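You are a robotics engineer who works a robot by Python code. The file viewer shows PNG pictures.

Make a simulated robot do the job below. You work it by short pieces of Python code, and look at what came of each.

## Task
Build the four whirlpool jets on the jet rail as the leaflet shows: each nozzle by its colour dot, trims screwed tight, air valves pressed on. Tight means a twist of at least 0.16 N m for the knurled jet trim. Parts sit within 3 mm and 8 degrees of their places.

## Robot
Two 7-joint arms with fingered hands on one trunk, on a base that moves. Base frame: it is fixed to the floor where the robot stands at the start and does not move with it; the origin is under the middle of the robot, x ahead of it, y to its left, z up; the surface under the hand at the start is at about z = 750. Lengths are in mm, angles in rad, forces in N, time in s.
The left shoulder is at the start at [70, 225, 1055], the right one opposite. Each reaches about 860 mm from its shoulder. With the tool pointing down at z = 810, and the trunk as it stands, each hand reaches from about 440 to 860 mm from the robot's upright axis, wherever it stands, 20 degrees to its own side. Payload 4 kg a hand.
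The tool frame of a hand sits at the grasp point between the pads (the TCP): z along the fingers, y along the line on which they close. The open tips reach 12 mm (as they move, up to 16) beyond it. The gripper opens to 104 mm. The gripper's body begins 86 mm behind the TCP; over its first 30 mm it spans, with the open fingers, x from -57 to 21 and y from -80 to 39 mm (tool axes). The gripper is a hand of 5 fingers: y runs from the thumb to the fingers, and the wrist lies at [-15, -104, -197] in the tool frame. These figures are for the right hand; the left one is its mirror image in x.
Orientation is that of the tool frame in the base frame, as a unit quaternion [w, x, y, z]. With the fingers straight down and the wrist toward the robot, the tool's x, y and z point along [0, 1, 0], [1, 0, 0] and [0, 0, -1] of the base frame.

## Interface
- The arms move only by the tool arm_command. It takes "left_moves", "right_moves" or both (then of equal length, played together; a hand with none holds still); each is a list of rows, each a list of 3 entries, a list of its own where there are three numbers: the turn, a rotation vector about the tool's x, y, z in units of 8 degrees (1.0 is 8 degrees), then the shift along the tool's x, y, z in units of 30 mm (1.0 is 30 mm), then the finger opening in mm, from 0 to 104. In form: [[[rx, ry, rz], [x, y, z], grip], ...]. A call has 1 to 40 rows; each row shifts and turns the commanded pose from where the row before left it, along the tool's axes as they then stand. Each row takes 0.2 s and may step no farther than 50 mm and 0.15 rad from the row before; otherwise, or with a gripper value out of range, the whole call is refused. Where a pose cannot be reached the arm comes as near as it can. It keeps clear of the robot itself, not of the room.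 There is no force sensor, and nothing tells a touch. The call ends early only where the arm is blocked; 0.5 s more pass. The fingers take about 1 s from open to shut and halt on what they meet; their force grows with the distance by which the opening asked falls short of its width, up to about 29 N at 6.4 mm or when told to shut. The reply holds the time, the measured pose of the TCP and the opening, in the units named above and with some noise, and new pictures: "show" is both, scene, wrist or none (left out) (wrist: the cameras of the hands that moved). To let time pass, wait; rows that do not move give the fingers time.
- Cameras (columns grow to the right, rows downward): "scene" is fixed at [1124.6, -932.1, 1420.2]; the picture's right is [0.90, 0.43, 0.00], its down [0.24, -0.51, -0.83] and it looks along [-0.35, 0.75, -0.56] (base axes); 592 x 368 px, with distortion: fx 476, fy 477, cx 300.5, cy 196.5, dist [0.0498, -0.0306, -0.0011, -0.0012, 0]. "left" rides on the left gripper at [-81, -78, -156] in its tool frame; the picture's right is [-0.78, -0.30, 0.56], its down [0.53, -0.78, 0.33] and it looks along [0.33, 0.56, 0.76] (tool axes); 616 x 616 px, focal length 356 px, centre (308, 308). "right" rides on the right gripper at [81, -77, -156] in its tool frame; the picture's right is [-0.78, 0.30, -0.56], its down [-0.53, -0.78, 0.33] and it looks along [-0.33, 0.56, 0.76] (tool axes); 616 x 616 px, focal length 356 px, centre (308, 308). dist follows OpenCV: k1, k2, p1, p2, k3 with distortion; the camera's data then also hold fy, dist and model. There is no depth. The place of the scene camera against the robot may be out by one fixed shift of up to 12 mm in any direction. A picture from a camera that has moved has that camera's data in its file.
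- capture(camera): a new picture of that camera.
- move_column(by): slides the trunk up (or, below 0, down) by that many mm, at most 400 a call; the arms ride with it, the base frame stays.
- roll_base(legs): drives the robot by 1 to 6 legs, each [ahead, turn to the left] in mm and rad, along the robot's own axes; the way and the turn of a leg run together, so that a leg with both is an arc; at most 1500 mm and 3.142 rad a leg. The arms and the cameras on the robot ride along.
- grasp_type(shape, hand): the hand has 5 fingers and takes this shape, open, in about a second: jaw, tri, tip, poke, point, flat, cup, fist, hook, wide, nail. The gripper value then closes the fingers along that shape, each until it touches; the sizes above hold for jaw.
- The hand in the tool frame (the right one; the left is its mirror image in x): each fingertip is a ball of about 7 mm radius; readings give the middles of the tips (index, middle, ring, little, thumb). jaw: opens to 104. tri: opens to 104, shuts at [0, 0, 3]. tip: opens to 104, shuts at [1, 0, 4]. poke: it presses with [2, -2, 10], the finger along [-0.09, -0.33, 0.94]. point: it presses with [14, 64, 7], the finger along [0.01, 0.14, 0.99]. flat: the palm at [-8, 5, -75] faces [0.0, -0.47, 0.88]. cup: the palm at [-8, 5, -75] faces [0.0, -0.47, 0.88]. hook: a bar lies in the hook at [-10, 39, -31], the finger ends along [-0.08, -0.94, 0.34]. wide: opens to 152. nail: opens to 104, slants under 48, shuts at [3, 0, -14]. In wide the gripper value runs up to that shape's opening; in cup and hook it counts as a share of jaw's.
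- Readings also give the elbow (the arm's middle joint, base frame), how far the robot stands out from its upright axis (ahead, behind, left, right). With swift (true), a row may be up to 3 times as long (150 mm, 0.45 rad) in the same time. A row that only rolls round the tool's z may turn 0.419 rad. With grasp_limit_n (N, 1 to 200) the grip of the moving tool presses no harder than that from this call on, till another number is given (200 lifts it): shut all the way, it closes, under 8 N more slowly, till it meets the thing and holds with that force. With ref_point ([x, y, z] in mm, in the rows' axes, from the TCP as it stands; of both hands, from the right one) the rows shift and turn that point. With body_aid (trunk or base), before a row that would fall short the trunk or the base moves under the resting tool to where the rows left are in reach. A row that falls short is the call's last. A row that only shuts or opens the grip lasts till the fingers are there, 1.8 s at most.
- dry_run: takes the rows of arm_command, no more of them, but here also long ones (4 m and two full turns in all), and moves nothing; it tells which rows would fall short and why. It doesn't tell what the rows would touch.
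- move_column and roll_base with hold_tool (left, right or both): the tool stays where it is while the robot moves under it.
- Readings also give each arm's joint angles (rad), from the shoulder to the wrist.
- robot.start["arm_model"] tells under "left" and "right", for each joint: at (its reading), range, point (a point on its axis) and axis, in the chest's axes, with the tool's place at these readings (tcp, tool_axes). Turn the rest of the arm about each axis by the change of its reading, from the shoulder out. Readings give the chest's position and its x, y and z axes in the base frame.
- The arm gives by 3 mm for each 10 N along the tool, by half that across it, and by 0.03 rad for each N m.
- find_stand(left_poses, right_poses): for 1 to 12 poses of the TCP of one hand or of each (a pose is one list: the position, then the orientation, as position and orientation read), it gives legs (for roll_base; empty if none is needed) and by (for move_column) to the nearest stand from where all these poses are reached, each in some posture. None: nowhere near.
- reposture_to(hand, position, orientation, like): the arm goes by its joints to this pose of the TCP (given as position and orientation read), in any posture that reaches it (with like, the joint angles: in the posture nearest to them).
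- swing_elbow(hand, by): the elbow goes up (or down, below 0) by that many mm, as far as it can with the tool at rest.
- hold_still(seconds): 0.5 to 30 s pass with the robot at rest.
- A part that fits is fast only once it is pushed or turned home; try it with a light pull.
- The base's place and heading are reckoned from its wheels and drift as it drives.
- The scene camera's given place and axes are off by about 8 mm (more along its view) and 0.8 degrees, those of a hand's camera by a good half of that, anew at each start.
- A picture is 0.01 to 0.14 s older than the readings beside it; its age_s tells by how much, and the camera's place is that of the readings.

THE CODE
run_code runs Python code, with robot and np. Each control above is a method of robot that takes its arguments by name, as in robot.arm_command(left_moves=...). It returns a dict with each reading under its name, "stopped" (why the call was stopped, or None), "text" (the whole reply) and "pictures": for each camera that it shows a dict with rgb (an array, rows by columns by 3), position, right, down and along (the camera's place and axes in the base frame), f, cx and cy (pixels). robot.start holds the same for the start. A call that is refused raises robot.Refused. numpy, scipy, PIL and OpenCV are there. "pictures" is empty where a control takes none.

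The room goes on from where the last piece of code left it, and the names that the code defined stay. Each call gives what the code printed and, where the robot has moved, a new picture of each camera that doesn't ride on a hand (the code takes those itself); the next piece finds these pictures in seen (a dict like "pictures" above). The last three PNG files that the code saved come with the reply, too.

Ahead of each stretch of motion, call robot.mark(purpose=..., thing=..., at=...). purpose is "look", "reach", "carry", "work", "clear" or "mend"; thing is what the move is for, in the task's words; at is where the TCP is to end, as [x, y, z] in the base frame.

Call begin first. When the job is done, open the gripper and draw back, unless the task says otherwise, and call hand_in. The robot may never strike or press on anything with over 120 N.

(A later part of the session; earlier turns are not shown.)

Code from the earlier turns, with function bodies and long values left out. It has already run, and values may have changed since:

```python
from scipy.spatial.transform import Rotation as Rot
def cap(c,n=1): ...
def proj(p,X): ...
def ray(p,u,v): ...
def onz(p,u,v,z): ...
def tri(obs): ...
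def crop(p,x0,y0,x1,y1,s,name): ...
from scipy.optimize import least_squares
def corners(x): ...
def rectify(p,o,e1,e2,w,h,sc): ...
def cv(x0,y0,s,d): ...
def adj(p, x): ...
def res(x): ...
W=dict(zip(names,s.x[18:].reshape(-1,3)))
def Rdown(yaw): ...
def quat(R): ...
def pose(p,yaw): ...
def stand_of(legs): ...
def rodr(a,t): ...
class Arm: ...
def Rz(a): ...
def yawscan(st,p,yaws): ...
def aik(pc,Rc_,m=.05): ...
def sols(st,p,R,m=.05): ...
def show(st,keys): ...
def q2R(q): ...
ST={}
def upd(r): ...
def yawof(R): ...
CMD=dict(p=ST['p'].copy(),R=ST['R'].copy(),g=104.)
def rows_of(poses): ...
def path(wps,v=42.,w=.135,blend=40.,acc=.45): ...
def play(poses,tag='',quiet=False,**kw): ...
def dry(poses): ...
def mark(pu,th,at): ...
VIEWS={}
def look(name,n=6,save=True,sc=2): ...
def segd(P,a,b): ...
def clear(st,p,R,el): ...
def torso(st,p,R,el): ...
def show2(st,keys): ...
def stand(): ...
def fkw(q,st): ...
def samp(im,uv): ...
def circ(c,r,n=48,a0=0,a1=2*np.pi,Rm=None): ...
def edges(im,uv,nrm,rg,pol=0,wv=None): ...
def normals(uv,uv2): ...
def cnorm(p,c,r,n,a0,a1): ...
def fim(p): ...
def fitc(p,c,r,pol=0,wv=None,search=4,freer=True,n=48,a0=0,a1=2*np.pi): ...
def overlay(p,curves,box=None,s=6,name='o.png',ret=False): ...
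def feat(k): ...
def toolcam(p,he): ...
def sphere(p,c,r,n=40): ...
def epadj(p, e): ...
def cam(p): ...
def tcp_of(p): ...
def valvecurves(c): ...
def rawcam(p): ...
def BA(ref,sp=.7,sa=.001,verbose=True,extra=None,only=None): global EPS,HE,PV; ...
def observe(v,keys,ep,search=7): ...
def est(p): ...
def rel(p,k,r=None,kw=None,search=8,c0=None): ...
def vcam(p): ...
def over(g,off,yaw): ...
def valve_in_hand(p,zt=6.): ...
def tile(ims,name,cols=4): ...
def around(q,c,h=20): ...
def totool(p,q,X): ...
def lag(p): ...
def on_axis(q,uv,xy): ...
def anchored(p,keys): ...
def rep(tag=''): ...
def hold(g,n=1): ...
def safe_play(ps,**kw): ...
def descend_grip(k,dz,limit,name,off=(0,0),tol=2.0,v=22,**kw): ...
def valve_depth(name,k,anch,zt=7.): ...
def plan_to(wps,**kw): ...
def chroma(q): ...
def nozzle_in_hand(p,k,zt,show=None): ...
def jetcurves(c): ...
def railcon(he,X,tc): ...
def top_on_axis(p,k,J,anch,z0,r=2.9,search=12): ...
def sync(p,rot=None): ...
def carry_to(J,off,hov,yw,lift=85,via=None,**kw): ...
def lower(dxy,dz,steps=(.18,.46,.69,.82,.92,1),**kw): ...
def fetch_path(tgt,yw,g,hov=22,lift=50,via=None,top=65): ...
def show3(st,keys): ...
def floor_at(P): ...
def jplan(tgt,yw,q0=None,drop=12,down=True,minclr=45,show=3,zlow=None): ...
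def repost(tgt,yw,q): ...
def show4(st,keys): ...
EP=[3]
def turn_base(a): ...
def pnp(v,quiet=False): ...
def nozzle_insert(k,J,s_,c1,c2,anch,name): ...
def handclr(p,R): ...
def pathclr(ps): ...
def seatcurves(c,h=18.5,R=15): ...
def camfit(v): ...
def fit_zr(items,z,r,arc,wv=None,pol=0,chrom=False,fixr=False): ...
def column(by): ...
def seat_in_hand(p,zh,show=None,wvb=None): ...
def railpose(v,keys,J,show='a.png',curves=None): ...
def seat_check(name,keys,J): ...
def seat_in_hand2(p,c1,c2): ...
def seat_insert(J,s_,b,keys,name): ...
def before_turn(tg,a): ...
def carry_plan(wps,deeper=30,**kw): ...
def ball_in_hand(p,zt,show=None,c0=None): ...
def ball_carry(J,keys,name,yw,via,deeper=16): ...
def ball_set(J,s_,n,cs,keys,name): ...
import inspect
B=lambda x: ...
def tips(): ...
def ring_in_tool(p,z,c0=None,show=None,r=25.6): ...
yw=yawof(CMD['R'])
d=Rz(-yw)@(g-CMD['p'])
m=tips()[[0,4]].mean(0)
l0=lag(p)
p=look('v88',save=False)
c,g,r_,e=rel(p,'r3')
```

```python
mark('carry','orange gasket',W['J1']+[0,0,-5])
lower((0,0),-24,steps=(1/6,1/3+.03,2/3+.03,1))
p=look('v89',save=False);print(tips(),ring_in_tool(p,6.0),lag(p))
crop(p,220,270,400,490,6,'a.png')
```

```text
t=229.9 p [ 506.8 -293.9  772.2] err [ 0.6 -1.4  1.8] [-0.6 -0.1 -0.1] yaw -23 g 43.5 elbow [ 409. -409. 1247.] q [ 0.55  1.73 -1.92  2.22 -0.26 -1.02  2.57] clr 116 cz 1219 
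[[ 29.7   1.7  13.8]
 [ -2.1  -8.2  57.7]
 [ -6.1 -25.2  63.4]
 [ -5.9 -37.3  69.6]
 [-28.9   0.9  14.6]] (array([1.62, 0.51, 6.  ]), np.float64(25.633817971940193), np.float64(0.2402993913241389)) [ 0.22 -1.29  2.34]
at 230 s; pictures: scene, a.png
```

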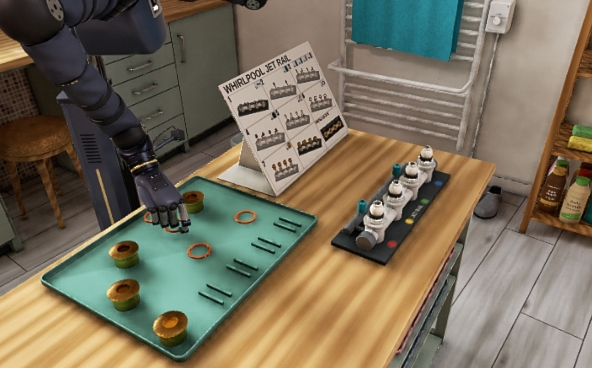

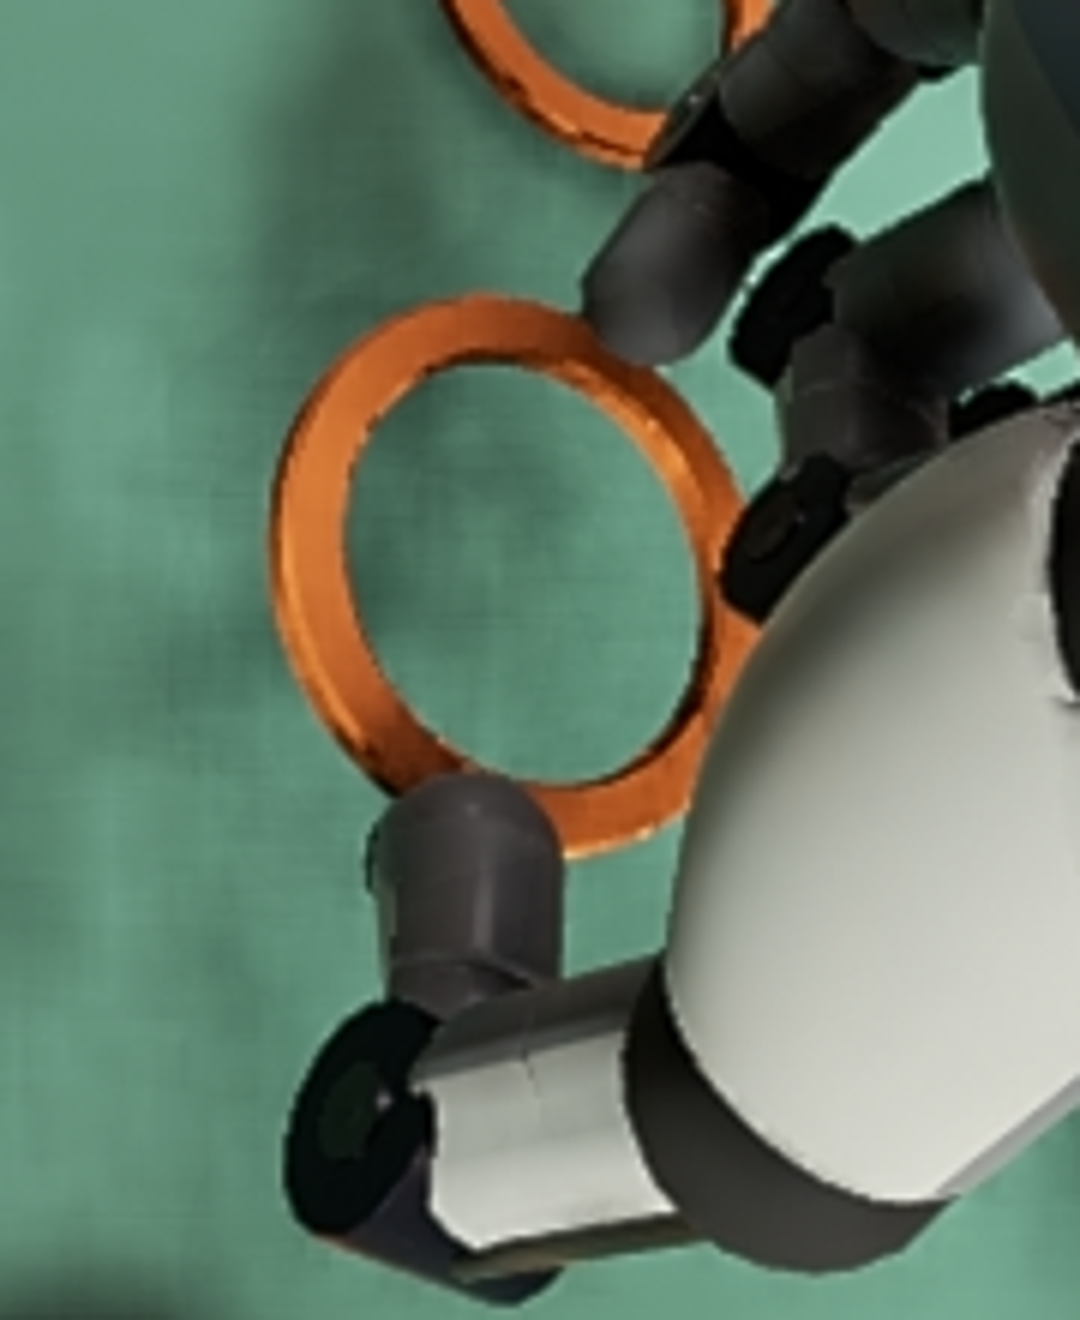

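```python
def ring_curves(q,c,tl,ro,ri,th,n=72):
    Rm=Rot.from_rotvec([tl[0],tl[1],0]).as_matrix();a=np.linspace(0,2*np.pi,n,endpoint=False);U=np.c_[np.cos(a),np.sin(a),0*a]@Rm.T;nz=Rm[:,2]
    out=[]
    for r,sg in((ro,1),(ri,-1)):
        P=c+r*U;face=sg*((q['position']-P)*U).sum(1)>0   # wall faces the camera: its lower edge is the outline
        out.append(P-np.where(face,th,0)[:,None]*nz)
    return out
RG=[25.5,19.5,2.5]
def ring_fit(q,c0,tl0=(0,0),free='pose',show=None,extra=None,pr=(.6,.6,.6,.1,.1),ranges=(3,2,1.25),box=(250,300,360,430)):
    im=fim(q);x=np.r_[c0,tl0,RG].astype(float);idx={'pose':[0,1,2,3,4],'shape':[0,1,5,6,7],'xy':[0,1],'xyz':[0,1,2]}[free];x00=x.copy()
    def cur(x): return [proj(q,C) for C in ring_curves(q,x[:3],x[3:5],*x[5:])]
    for rg in ranges:
        U=cur(x);N=[];E=[];Wt=[]
        for k,u in enumerate(U):
            t=np.roll(u,-1,0)-np.roll(u,1,0);nr=np.c_[t[:,1],-t[:,0]];nr/=np.linalg.norm(nr,axis=1)[:,None]
            nr*=np.sign(((u-u.mean(0))*nr).sum(1))[:,None]*(1 if k==0 else -1)
            d,g=edges(im,u,nr,rg,0,[-.8,.3,.5]);e=u+d[:,None]*nr
            a=samp(im,e-1.5*nr);b=samp(im,e+2*nr);red=lambda z:(z[:,0]-z[:,1])/(z.sum(1)+1e-3)
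            ok=(red(a)>.17)&(red(b)<red(a)-.1)&(b.mean(1)>(.22 if im.max()<2 else 56))
            N.append(nr);E.append(e);Wt.append(ok*1.)
        N,E,Wt=np.vstack(N),np.vstack(E),np.concatenate(Wt)
        def f(y):
            z=x.copy();z[idx]=y;return ((np.vstack(cur(z))-E)*N).sum(1)*Wt
        s=least_squares(f,x[idx],loss='cauchy',f_scale=.3);x[idx]=s.x
    print('ring c',x[:3].round(2),'tilt deg',np.degrees(x[3:5]).round(1),x[5:].round(2),'n',int(Wt.sum()),'e %.2f'%np.median(np.abs(s.fun[Wt>0])))
    if show: overlay(q,ring_curves(q,x[:3],x[3:5],*x[5:])+(extra or []),box=list(box),s=8,name=show)
    return x
for v,z in(('v86',-1.76),('v87',6.03),('v85',-7.23)):
    x=ring_fit(vcam(VIEWS[v]),[-.3,.2,z],free='shape')
for v,z in(('v86',-1.76),('v87',6.03),('v88',6.03),('v89',6.03)):
    x=ring_fit(vcam(VIEWS[v]),[1 if v>'v87' else -.3,.2,z],show='a.png')
```

```text
ring c [-0.36 -0.41 -1.76] tilt deg [0. 0.] [25.31 19.69  3.07] n 62 e 0.13
ring c [-1.14  0.38  6.03] tilt deg [0. 0.] [25.02 18.95  1.79] n 45 e 0.17
ring c [ 0.28  0.43 -7.23] tilt deg [0. 0.] [25.18 19.7   3.32] n 76 e 0.04
ring c [-0.31 -0.4  -2.06] tilt deg [0.1 0.2] [25.5 19.5  2.5] n 62 e 0.10
ring c [ 0.29 -0.95  3.87] tilt deg [ 0.9 -0.1] [25.5 19.5  2.5] n 44 e 0.22
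ring c [ 2.08 -0.73  3.7 ] tilt deg [3.6 3.4] [25.5 19.5  2.5] n 44 e 0.23
ring c [1.82 0.48 7.38] tilt deg [-3.   1.6] [25.5 19.5  2.5] n 115 e 0.22
at 230 s; pictures: a.png
```

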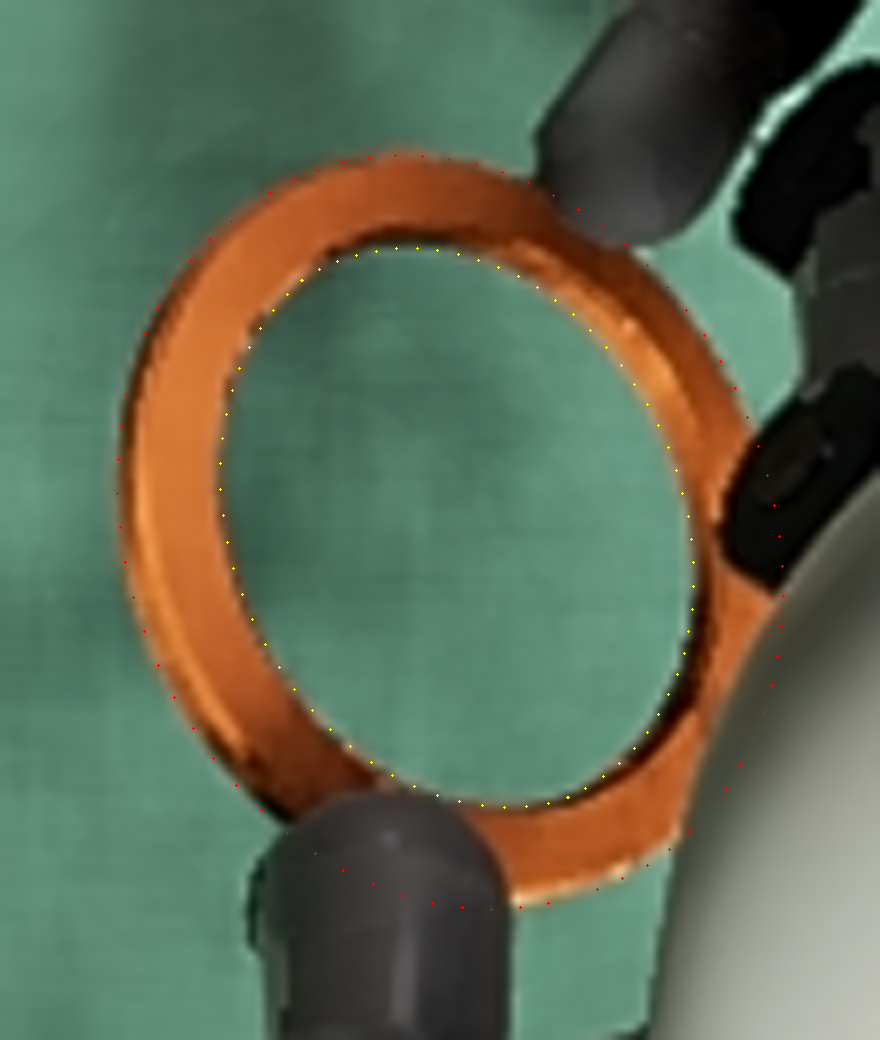

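```python
RG=[25.25,19.7,3.1]
xr=ring_fit(vcam(VIEWS['v89']),[1.6,.4,6.8])
def ring_carry(J,keys,name,yw,via,xr,up=95,hz=27):
    mark('carry','orange gasket',W[J]+[0,0,-10])
    t=CMD['p'].copy();y0=yawof(CMD['R']);bot=np.r_[xr[:2],3.8];tg=over(W[J],bot,yw);d=(np.array(via[-1][0])-tg)[:2];d/=np.linalg.norm(d)
    ps=carry_plan(([(np.r_[t[:2],755+up*.7],y0,0)] if up else [])+via+[(tg+np.r_[6*d,56],yw,0),(tg+[0,0,42],yw,0),(tg+[0,0,hz],yw,0)],deeper=hz+10,blend=30,v=36,acc=.35);assert pathclr(ps)>25
    play(ps);p=look(name,save=False);print(lag(p))
    x=ring_fit(vcam(p),xr[:3],xr[3:5]);s_=railpose(name,keys,J,show='b.png',curves=ring_curves(vcam(p),x[:3],x[3:5],*x[5:]));return s_,x
s_,xr=ring_carry('J1','V1','v90',-.15,[([780,-200,880],-.22,0)],xr)
crop(VIEWS['v90'],220,270,400,490,6,'a.png')
```

```text
ring c [1.76 0.67 7.92] tilt deg [-2.8  1.6] [25.25 19.7   3.1 ] n 118 e 0.18
 t=233.7 p [ 918.8 -138.5  843.7] err [-0.1 -0.2 -0.5] [-0.6 -0.  -0.2] yaw -9 g 43.3 elbow [ 542. -268. 1115.] q [ 0.96  1.01 -1.12  1.07  0.82 -0.89  0.91] clr 161 cz 1217 
[-0.41 -0.1  -0.27]
ring c [1.07 1.48 9.95] tilt deg [-11.5  -0.2] [25.25 19.7   3.1 ] n 78 e 0.26
v90  V1(-0.5,0.5 r4.40 e0.09)
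pnp shift [ 0.5  -0.5   0.02] res px [ 0. -0.]
J1 in tool [  1.55   1.47 -22.94]
at 234 s; pictures: scene, b.png, a.png
```

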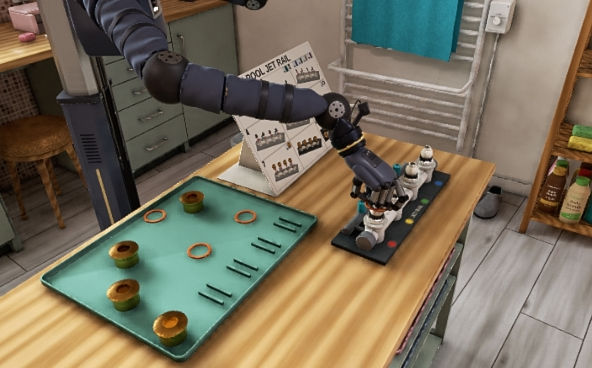

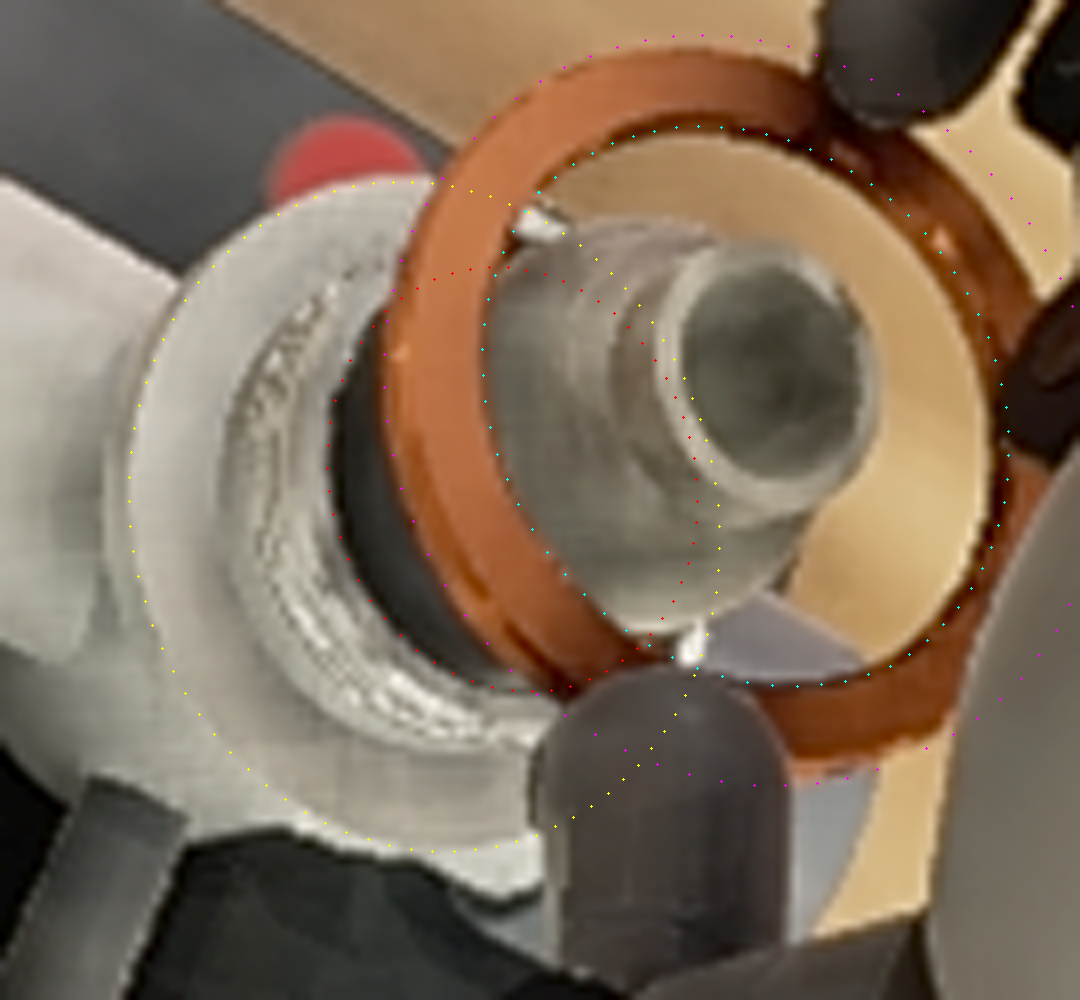

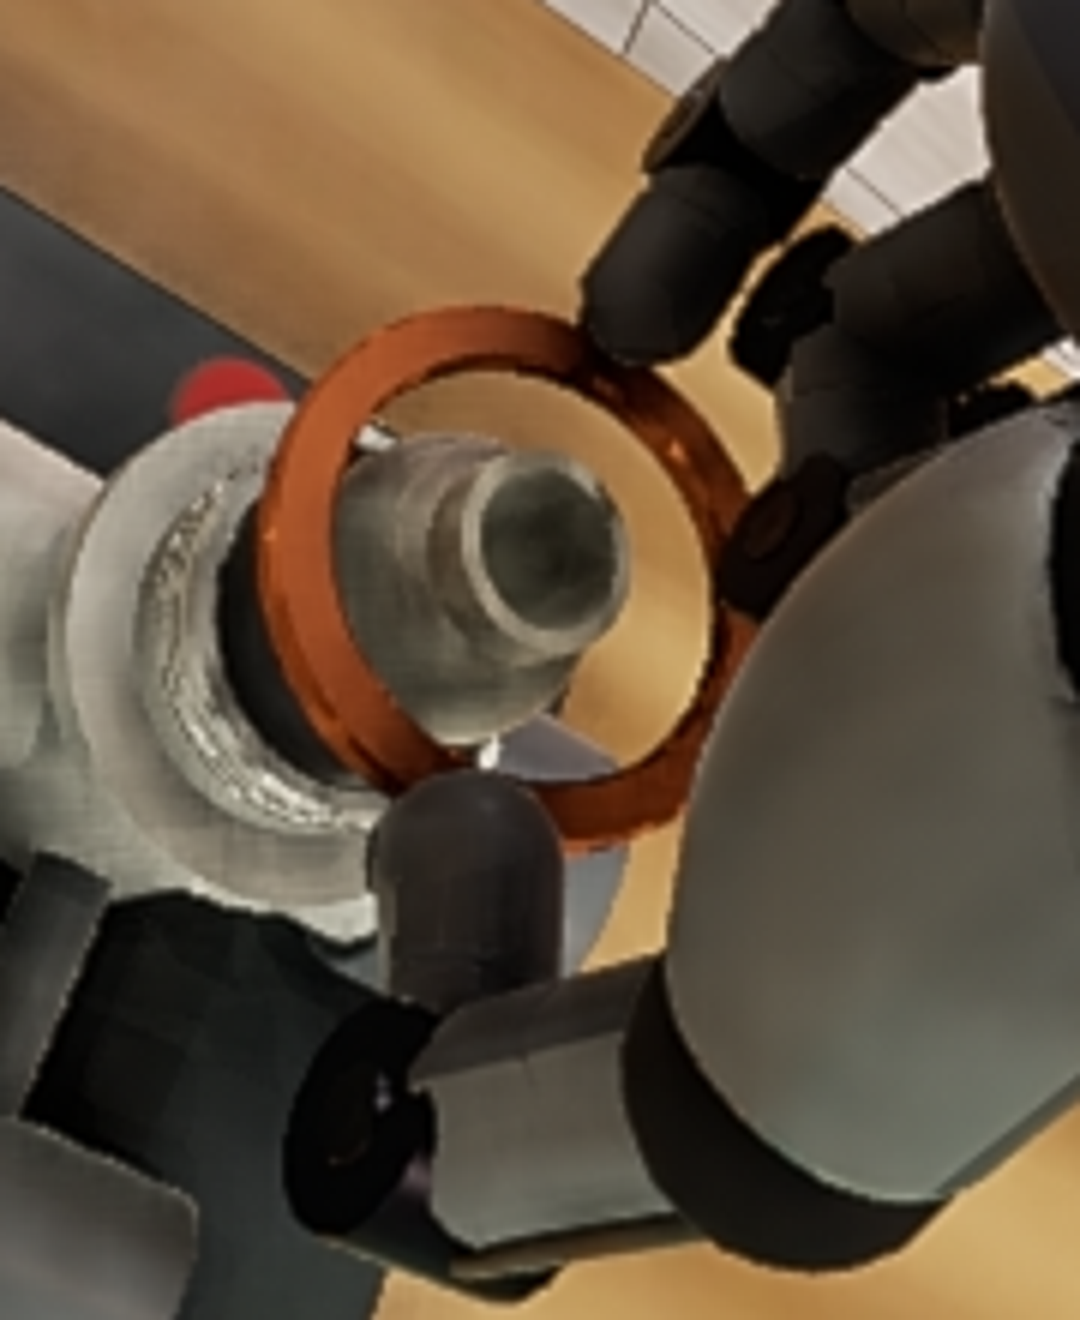

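```python
def ring_fit(q,c0,tl0=(0,0),free='pose',show=None,extra=None,ranges=(3,2,1.25),box=(250,300,360,430)):
    im=fim(q);x=np.r_[c0,tl0,RG].astype(float);idx={'pose':[0,1,2,3,4],'shape':[0,1,5,6,7],'xy':[0,1],'xyz':[0,1,2],'roll':[0,1,3]}[free];sc=255. if im.max()>2 else 1.
    def cur(x): return [proj(q,C) for C in ring_curves(q,x[:3],x[3:5],*x[5:])]
    red=lambda z:(z[:,0]-z[:,1])/(z.sum(1)+.02*sc)
    for rg in ranges:
        U=cur(x);N=[];E=[];Wt=[]
        for k,u in enumerate(U):
            t=np.roll(u,-1,0)-np.roll(u,1,0);nr=np.c_[t[:,1],-t[:,0]];nr/=np.linalg.norm(nr,axis=1)[:,None]
            nr*=np.sign(((u-u.mean(0))*nr).sum(1))[:,None]*(1 if k==0 else -1)
            d,g=edges(im,u,nr,rg,0,[0,.5,.5]);e=u+d[:,None]*nr
            a=samp(im,e-2*nr);b=samp(im,e+1.5*nr)
            ok=(red(a)>.2)&(red(b)<red(a)-.1)&((b-a)[:,1:].mean(1)>.08*sc)
            N.append(nr);E.append(e);Wt.append(ok*1.)
        N,E,Wt=np.vstack(N),np.vstack(E),np.concatenate(Wt)
        def f(y):
            z=x.copy();z[idx]=y;return ((np.vstack(cur(z))-E)*N).sum(1)*Wt
        s=least_squares(f,x[idx],loss='cauchy',f_scale=.3);x[idx]=s.x
    print('ring c',x[:3].round(2),'tilt deg',np.degrees(x[3:5]).round(1),x[5:].round(2),'n',int(Wt.sum()),'e %.2f'%np.median(np.abs(s.fun[Wt>0])))
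    if show: overlay(q,ring_curves(q,x[:3],x[3:5],*x[5:])+(extra or []),box=list(box),s=8,name=show)
    return x
for v,z in(('v86',-1.0),('v85',-6.5),('v84',-19.)):
    ring_fit(vcam(VIEWS[v]),[0,.2,z],free='shape')
ring_fit(vcam(VIEWS['v89']),[1.6,.4,6.8])
xr=ring_fit(vcam(VIEWS['v90']),[1.6,.6,7],[-.15,0],show='a.png')
```

```text
ring c [-0.13  0.69 -1.  ] tilt deg [0. 0.] [25.31 19.93  2.22] n 43 e 0.18
ring c [-0.01  1.64 -6.5 ] tilt deg [0. 0.] [25.12 19.52  1.98] n 32 e 0.14
ring c [  0.4   0.2 -19. ] tilt deg [0. 0.] [25.14 19.92  3.22] n 39 e 0.10
ring c [2.62 0.1  6.46] tilt deg [-4.   0.7] [25.25 19.7   3.1 ] n 93 e 0.19
ring c [2.32 0.48 6.59] tilt deg [-10.3   1.6] [25.25 19.7   3.1 ] n 83 e 0.15
at 234 s; pictures: a.png
```

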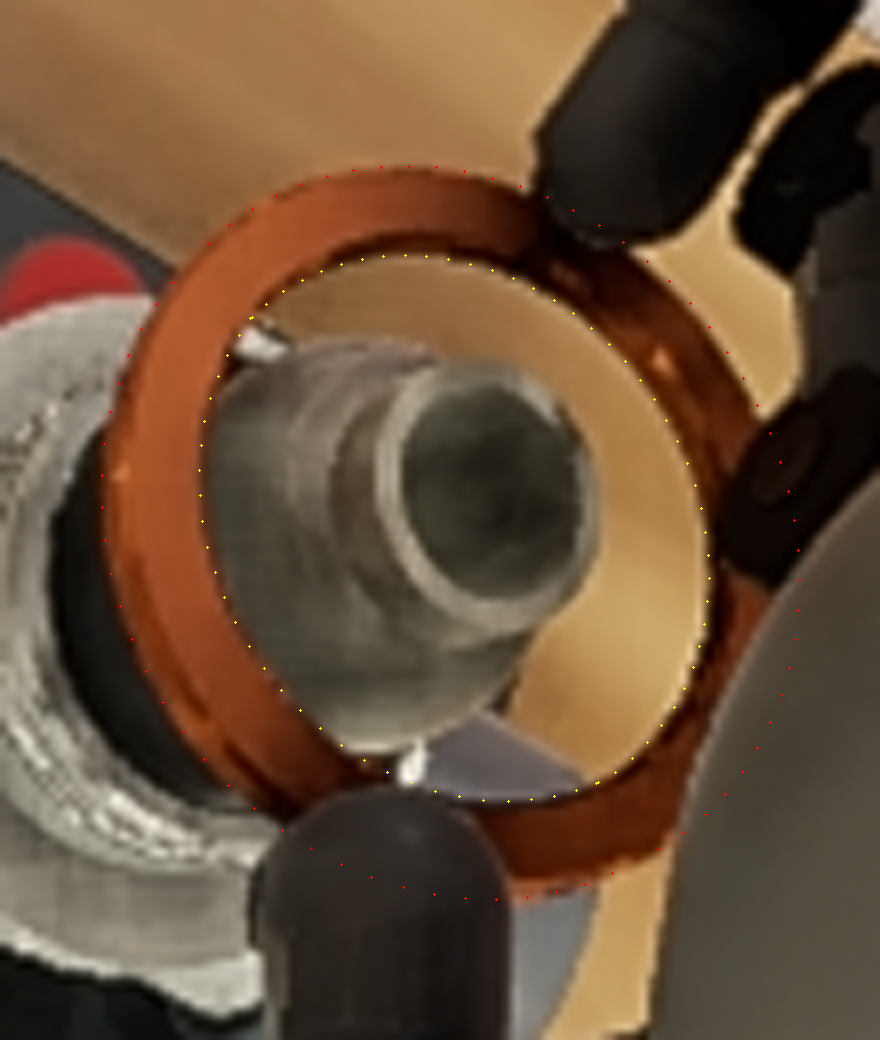

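```python
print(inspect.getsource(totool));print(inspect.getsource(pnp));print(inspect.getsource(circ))
B0=Rdown(0)
def tcirc(c,r,up,n=60):
    up=np.array(up)/np.linalg.norm(up);e1=np.cross([0,1,0],up);e1/=np.linalg.norm(e1);e2=np.cross(up,e1);a=np.linspace(0,2*np.pi,n,endpoint=False)
    return c+r*(np.cos(a)[:,None]*e1+np.sin(a)[:,None]*e2)
def jet_in_tool(v,keys,J):
    p=VIEWS[v];observe(v,keys,EP[0],search=6);q=pnp(v);s_,up=totool(p,q,W[J]);print(J,'in tool',s_,'up',np.round(up,3));return s_,np.array(up)
def ring_mid(x):
    nz=Rot.from_rotvec([x[3],x[4],0]).as_matrix()[:,2];return x[:3]-nz*x[7]/2,nz
def move_held(c,tg,rot,steps,g=None,**kw):
    """bring the held point c to tg (both tool z-up frame), turning by rot (rotvec, same frame) about it"""
    M=CMD['R']@B0.T;p0=CMD['p'].copy();R0=CMD['R'];ps=[]
    for s in steps:
        sz,sl=s if isinstance(s,tuple) else (s,min(1,s*1.6))
        Rr=Rot.from_rotvec(M@np.array(rot)*sl).as_matrix();d=M@(np.array(tg)-c);d=np.r_[d[:2]*sl,d[2]*sz]
        ps.append((p0+M@c+d-Rr@M@c,Rr@R0,CMD['g'] if g is None else g))
    txt=dry(ps);assert txt.startswith('every row'),txt
    return play(ps,**kw)
def ring_view(name,keys,J,x0,free='pose'):
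    p=look(name,save=False);q=vcam(p);x=ring_fit(q,x0[:3],x0[3:5],free=free);s_,up=jet_in_tool(name,keys,J);m,nz=ring_mid(x);d=m-s_;h=d@up
    print('ring mid over rim %.1f'%h,'off axis',(d-h*up)[:2].round(2),'lean',np.degrees(np.cross(up,nz))[:2].round(1),'lag',lag(p),tips()[[0,4]].ravel())
    q['rgb']=np.clip(255*(p['rgb']/255.)**.7,0,255).astype(np.uint8)
    overlay(q,[tcirc(s_,18.6,up),tcirc(s_-12*up,26,up,90)]+ring_curves(q,x[:3],x[3:5],*x[5:]),box=[235,305,360,435],s=8,name='b.png');return s_,up,x
s_,up=jet_in_tool('v90','V1','J1');m,nz=ring_mid(xr)
move_held(m,s_+5.5*up,np.cross(nz,up)*1.1,(.15,.42,.7,.9,1))
s_,up,xr=ring_view('v91','V1','J1',xr)
```

```text
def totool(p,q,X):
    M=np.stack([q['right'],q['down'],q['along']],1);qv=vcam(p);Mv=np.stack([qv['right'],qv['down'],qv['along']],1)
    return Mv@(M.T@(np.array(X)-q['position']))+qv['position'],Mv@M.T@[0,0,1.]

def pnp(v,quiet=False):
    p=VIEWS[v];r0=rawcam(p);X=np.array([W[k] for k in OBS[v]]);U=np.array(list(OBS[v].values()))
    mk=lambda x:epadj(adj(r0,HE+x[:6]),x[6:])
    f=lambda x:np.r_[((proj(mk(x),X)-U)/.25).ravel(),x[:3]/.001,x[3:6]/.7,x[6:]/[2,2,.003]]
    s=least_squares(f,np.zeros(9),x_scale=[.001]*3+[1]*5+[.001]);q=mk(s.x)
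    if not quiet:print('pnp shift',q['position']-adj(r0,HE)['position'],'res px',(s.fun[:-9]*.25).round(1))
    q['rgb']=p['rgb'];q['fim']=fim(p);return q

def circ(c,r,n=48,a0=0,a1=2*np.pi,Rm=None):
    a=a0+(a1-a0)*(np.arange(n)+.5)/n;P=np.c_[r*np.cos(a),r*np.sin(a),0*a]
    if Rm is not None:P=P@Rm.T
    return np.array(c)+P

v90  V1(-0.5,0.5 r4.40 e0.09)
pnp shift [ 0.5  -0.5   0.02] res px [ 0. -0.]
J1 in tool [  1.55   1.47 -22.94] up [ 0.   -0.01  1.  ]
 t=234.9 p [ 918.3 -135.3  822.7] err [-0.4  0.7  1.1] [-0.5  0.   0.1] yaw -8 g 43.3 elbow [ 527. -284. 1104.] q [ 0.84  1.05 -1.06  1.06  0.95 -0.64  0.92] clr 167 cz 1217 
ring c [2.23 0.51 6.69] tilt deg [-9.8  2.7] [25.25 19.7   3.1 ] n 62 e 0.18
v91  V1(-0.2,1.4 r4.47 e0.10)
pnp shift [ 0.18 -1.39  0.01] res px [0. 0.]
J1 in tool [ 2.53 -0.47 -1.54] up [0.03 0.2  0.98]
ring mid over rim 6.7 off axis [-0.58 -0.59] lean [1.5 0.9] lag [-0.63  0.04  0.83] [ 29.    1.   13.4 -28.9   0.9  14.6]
at 235 s; pictures: scene, b.png
```

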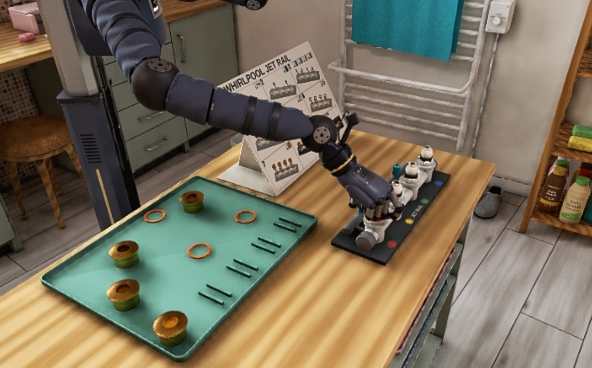

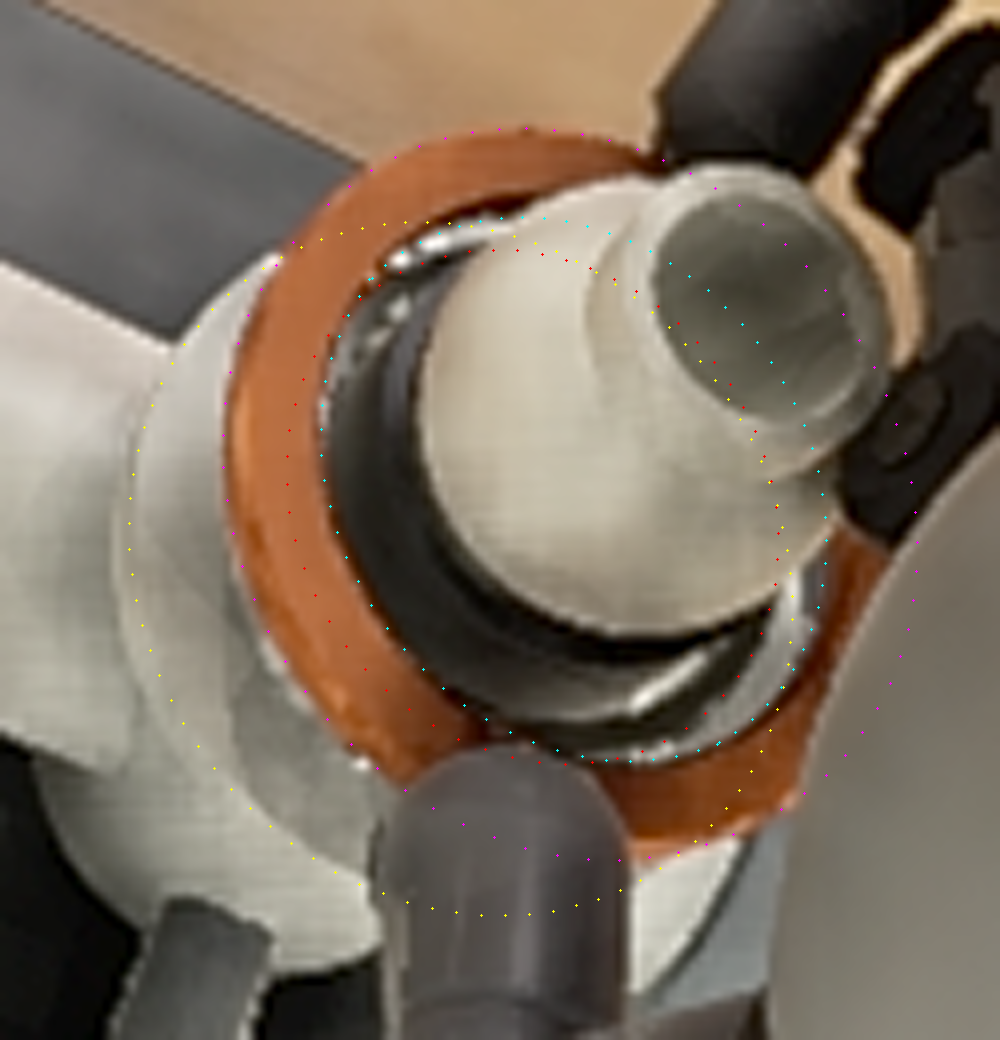

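```python
m,nz=ring_mid(xr)
move_held(m,s_-4.5*up,np.zeros(3),((.15,.8),(.4,1),(.65,1),(.88,1),(1,1)))
s_,up,xr=ring_view('v92','V1','J1',xr)
```

```text
t=236.1 p [ 919.4 -135.5  813.5] err [ 0.1 -0.2  3. ] [-0.4 -0.2  0.1] yaw -8 g 43.5 elbow [ 528. -283. 1098.] q [ 0.83  1.03 -1.06  1.03  0.95 -0.62  0.9 ] clr 163 cz 1216 
ring c [ 4.77 -1.4   5.07] tilt deg [-4.  -1.7] [25.25 19.7   3.1 ] n 61 e 0.35
v92  V1(-0.6,1.6 r4.45 e0.08)
pnp shift [ 0.58 -1.55  0.02] res px [0. 0.]
J1 in tool [2.   1.93 7.49] up [0.03 0.2  0.98]
ring mid over rim -4.5 off axis [ 2.97 -2.55] lean [ 7.4 -3.6] lag [-0.94 -1.09  2.7 ] [ 29.    1.   13.4 -28.9   0.9  14.6]
at 236 s; pictures: scene, b.png
```

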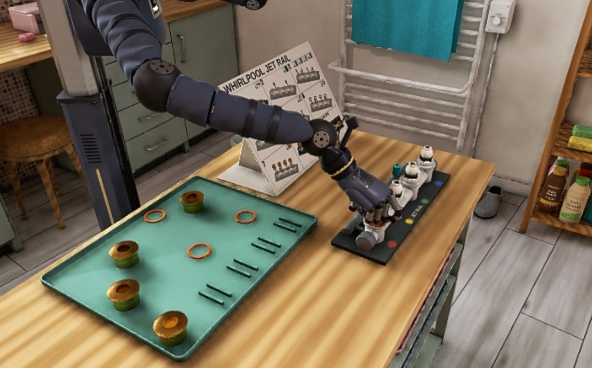

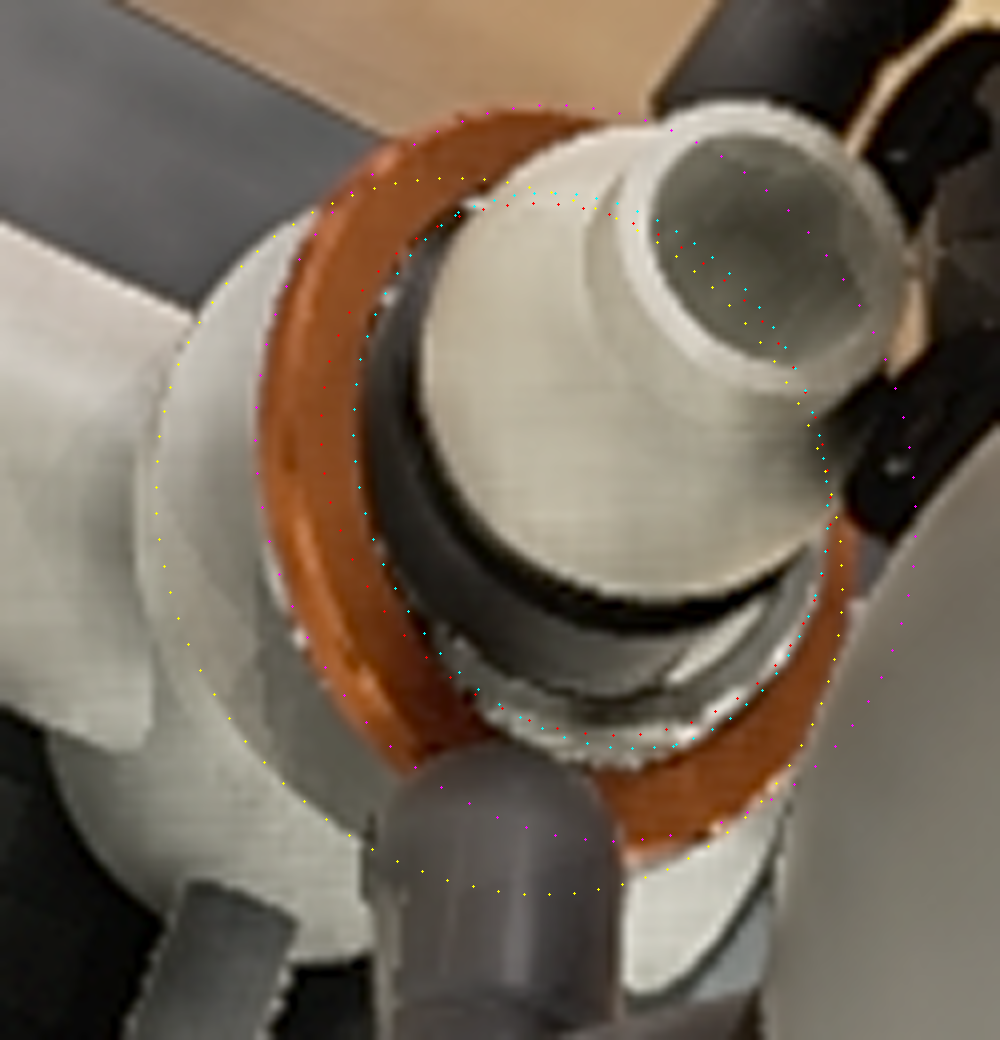

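```python
q=vcam(VIEWS['v92'])
for t0 in (.1,.2,.3):
    x=ring_fit(q,[2.3,.3,6.6],[t0,.03],free='roll',ranges=(4,3,2,1.25))
x=ring_fit(q,x[:3],x[3:5],show='a.png',extra=[tcirc(s_,18.6,up)])
m,nz=ring_mid(x);d=m-s_;h=d@up;print(h,d-h*up,np.degrees(np.cross(up,nz)))
```

```text
ring c [2.41 0.57 6.6 ] tilt deg [7.  1.7] [25.25 19.7   3.1 ] n 60 e 0.34
ring c [2.4  0.57 6.6 ] tilt deg [7.  1.7] [25.25 19.7   3.1 ] n 60 e 0.33
ring c [2.41 0.57 6.6 ] tilt deg [7.  1.7] [25.25 19.7   3.1 ] n 60 e 0.33
ring c [2.43 0.48 6.12] tilt deg [6.6 3.8] [25.25 19.7   3.1 ] n 61 e 0.34
-3.0923955404207115 [ 0.43 -0.66  0.12] [17.68  1.81 -0.96]
at 236 s; pictures: a.png
```

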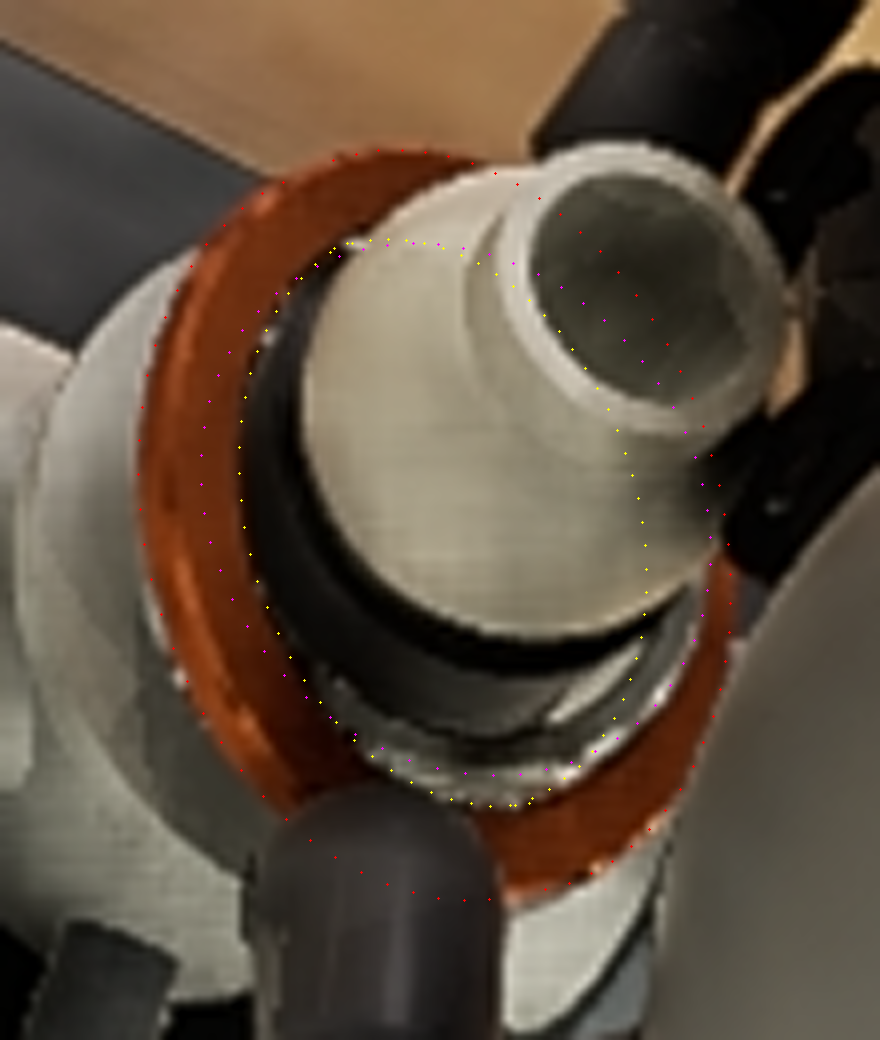

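```python
xr=x
mark('mend','orange gasket',W['J1']+[0,0,-10])
e1=np.cross([0,1,0],up);e1/=np.linalg.norm(e1);e2=np.cross(up,e1)
move_held(m,m-.6*e1+.5*e2+5.6*up,np.radians([-13.5,-1.,0]),((.4,.3),(.75,.7),(1,1)))
s_,up,xr=ring_view('v93','V1','J1',np.r_[2.4,.5,6.5,.1,.04,RG],free='roll')
```

```text
t=237.1 p [ 917.5 -139.9  816.1] err [-1.2 -4.   0. ] [-0.4 -0.4  0. ] yaw -9 g 35.4 elbow [ 540. -265. 1100.] q [ 0.89  0.98 -1.12  1.06  0.69 -0.84  1.  ] clr 153 cz 1216 
ring c [4.44 3.1  6.5 ] tilt deg [0.6 2.3] [25.25 19.7   3.1 ] n 61 e 0.55
v93  V1(0.4,0.3 r4.44 e0.07)
pnp shift [-0.38 -0.25 -0.  ] res px [0. 0.]
J1 in tool [4.02 2.49 3.95] up [ 0.05 -0.04  1.  ]
ring mid over rim 1.0 off axis [0.31 0.66] lean [-1.4 -0.8] lag [-1.8  -3.77  0.81] [ 23.2   1.5  15.1 -26.8   1.1  15.4]
at 238 s; pictures: scene, b.png
```

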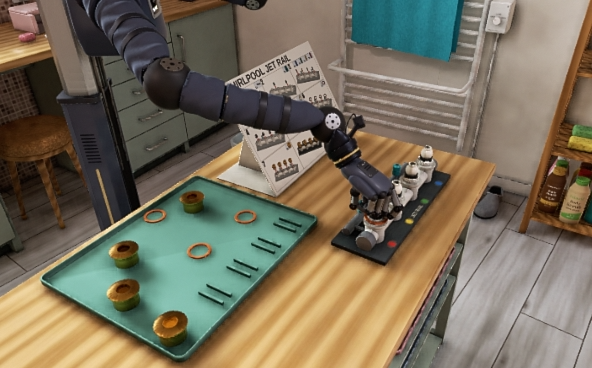

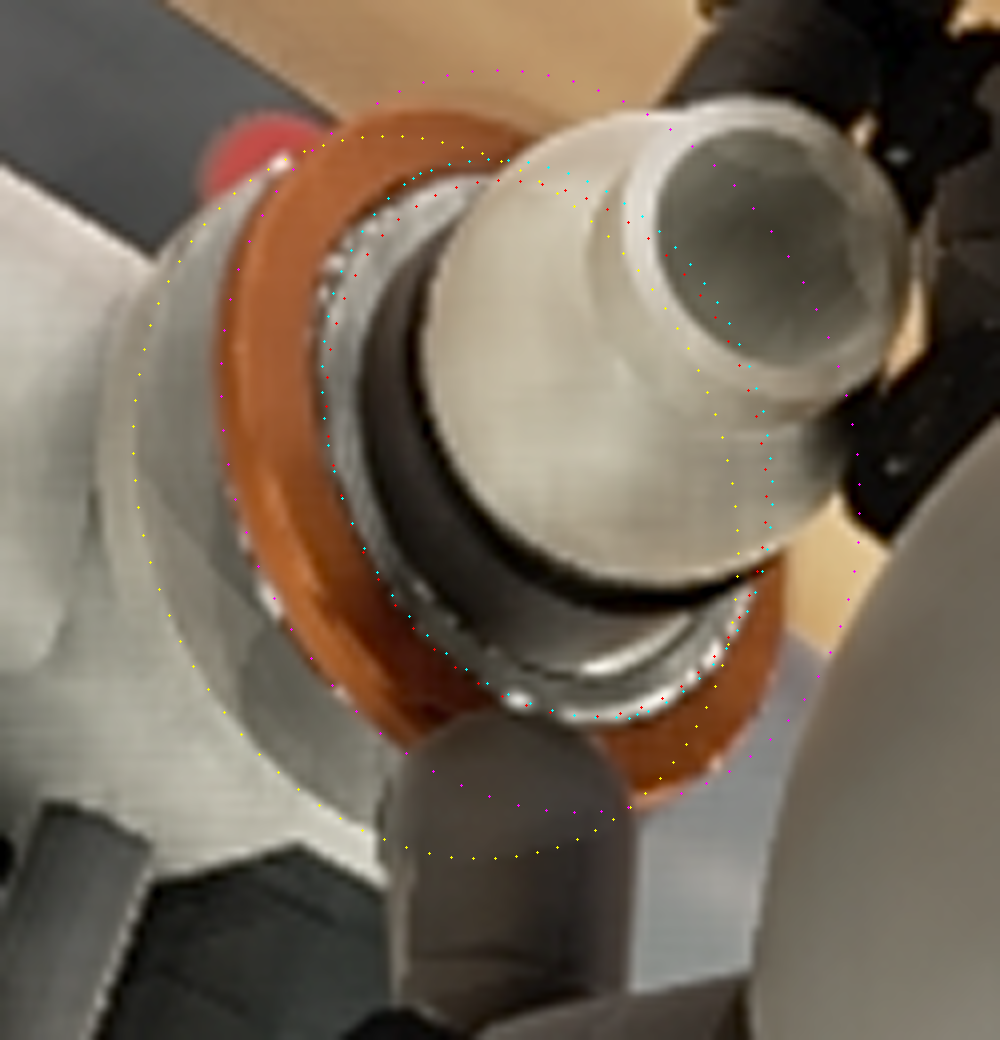

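```python
p=look('v94',save=False);q=vcam(p);s_,up=jet_in_tool('v94','V1','J1')
for c0,t0 in (([4,2,1],[.2,.2]),([4,2,2],[.25,.1]),([4,2,0],[.1,.3])):
    x=ring_fit(q,c0,t0,ranges=(5,4,3,2,1.25))
x=ring_fit(q,x[:3],x[3:5],show='a.png',extra=[tcirc(s_,19,up)],box=(240,300,360,430))
m,nz=ring_mid(x);d=m-s_;h=d@up;print(h,d-h*up,np.degrees(np.cross(up,nz)));print(tips(),lag(p))
crop(p,220,270,400,490,6,'b.png')
ps_=cap('scene',8);crop(ps_,340,170,430,260,10,'s.png')
```

```text
v94  V1(0.5,0.3 r4.44 e0.10)
pnp shift [-0.51 -0.25 -0.  ] res px [0. 0.]
J1 in tool [4.2  2.54 3.99] up [ 0.05 -0.04  1.  ]
ring c [5.07 2.68 3.11] tilt deg [6.3 6.3] [25.25 19.7   3.1 ] n 69 e 0.26
ring c [5.07 2.67 3.1 ] tilt deg [6.3 6.3] [25.25 19.7   3.1 ] n 69 e 0.26
ring c [5.1  2.66 3.07] tilt deg [6.2 6.3] [25.25 19.7   3.1 ] n 69 e 0.25
ring c [5.07 2.68 3.11] tilt deg [6.3 6.3] [25.25 19.7   3.1 ] n 69 e 0.26
-2.3817755666443223 [ 0.83  0.22 -0.04] [ 4.18  3.2  -0.11]
[[ 23.2   1.5  15.1]
 [ -2.2  -8.9  58.4]
 [ -5.6 -24.   64.6]
 [ -5.9 -37.3  69.6]
 [-26.8   1.1  15.4]] [-1.85 -3.79  0.76]
at 242 s; pictures: a.png, b.png, s.png
```

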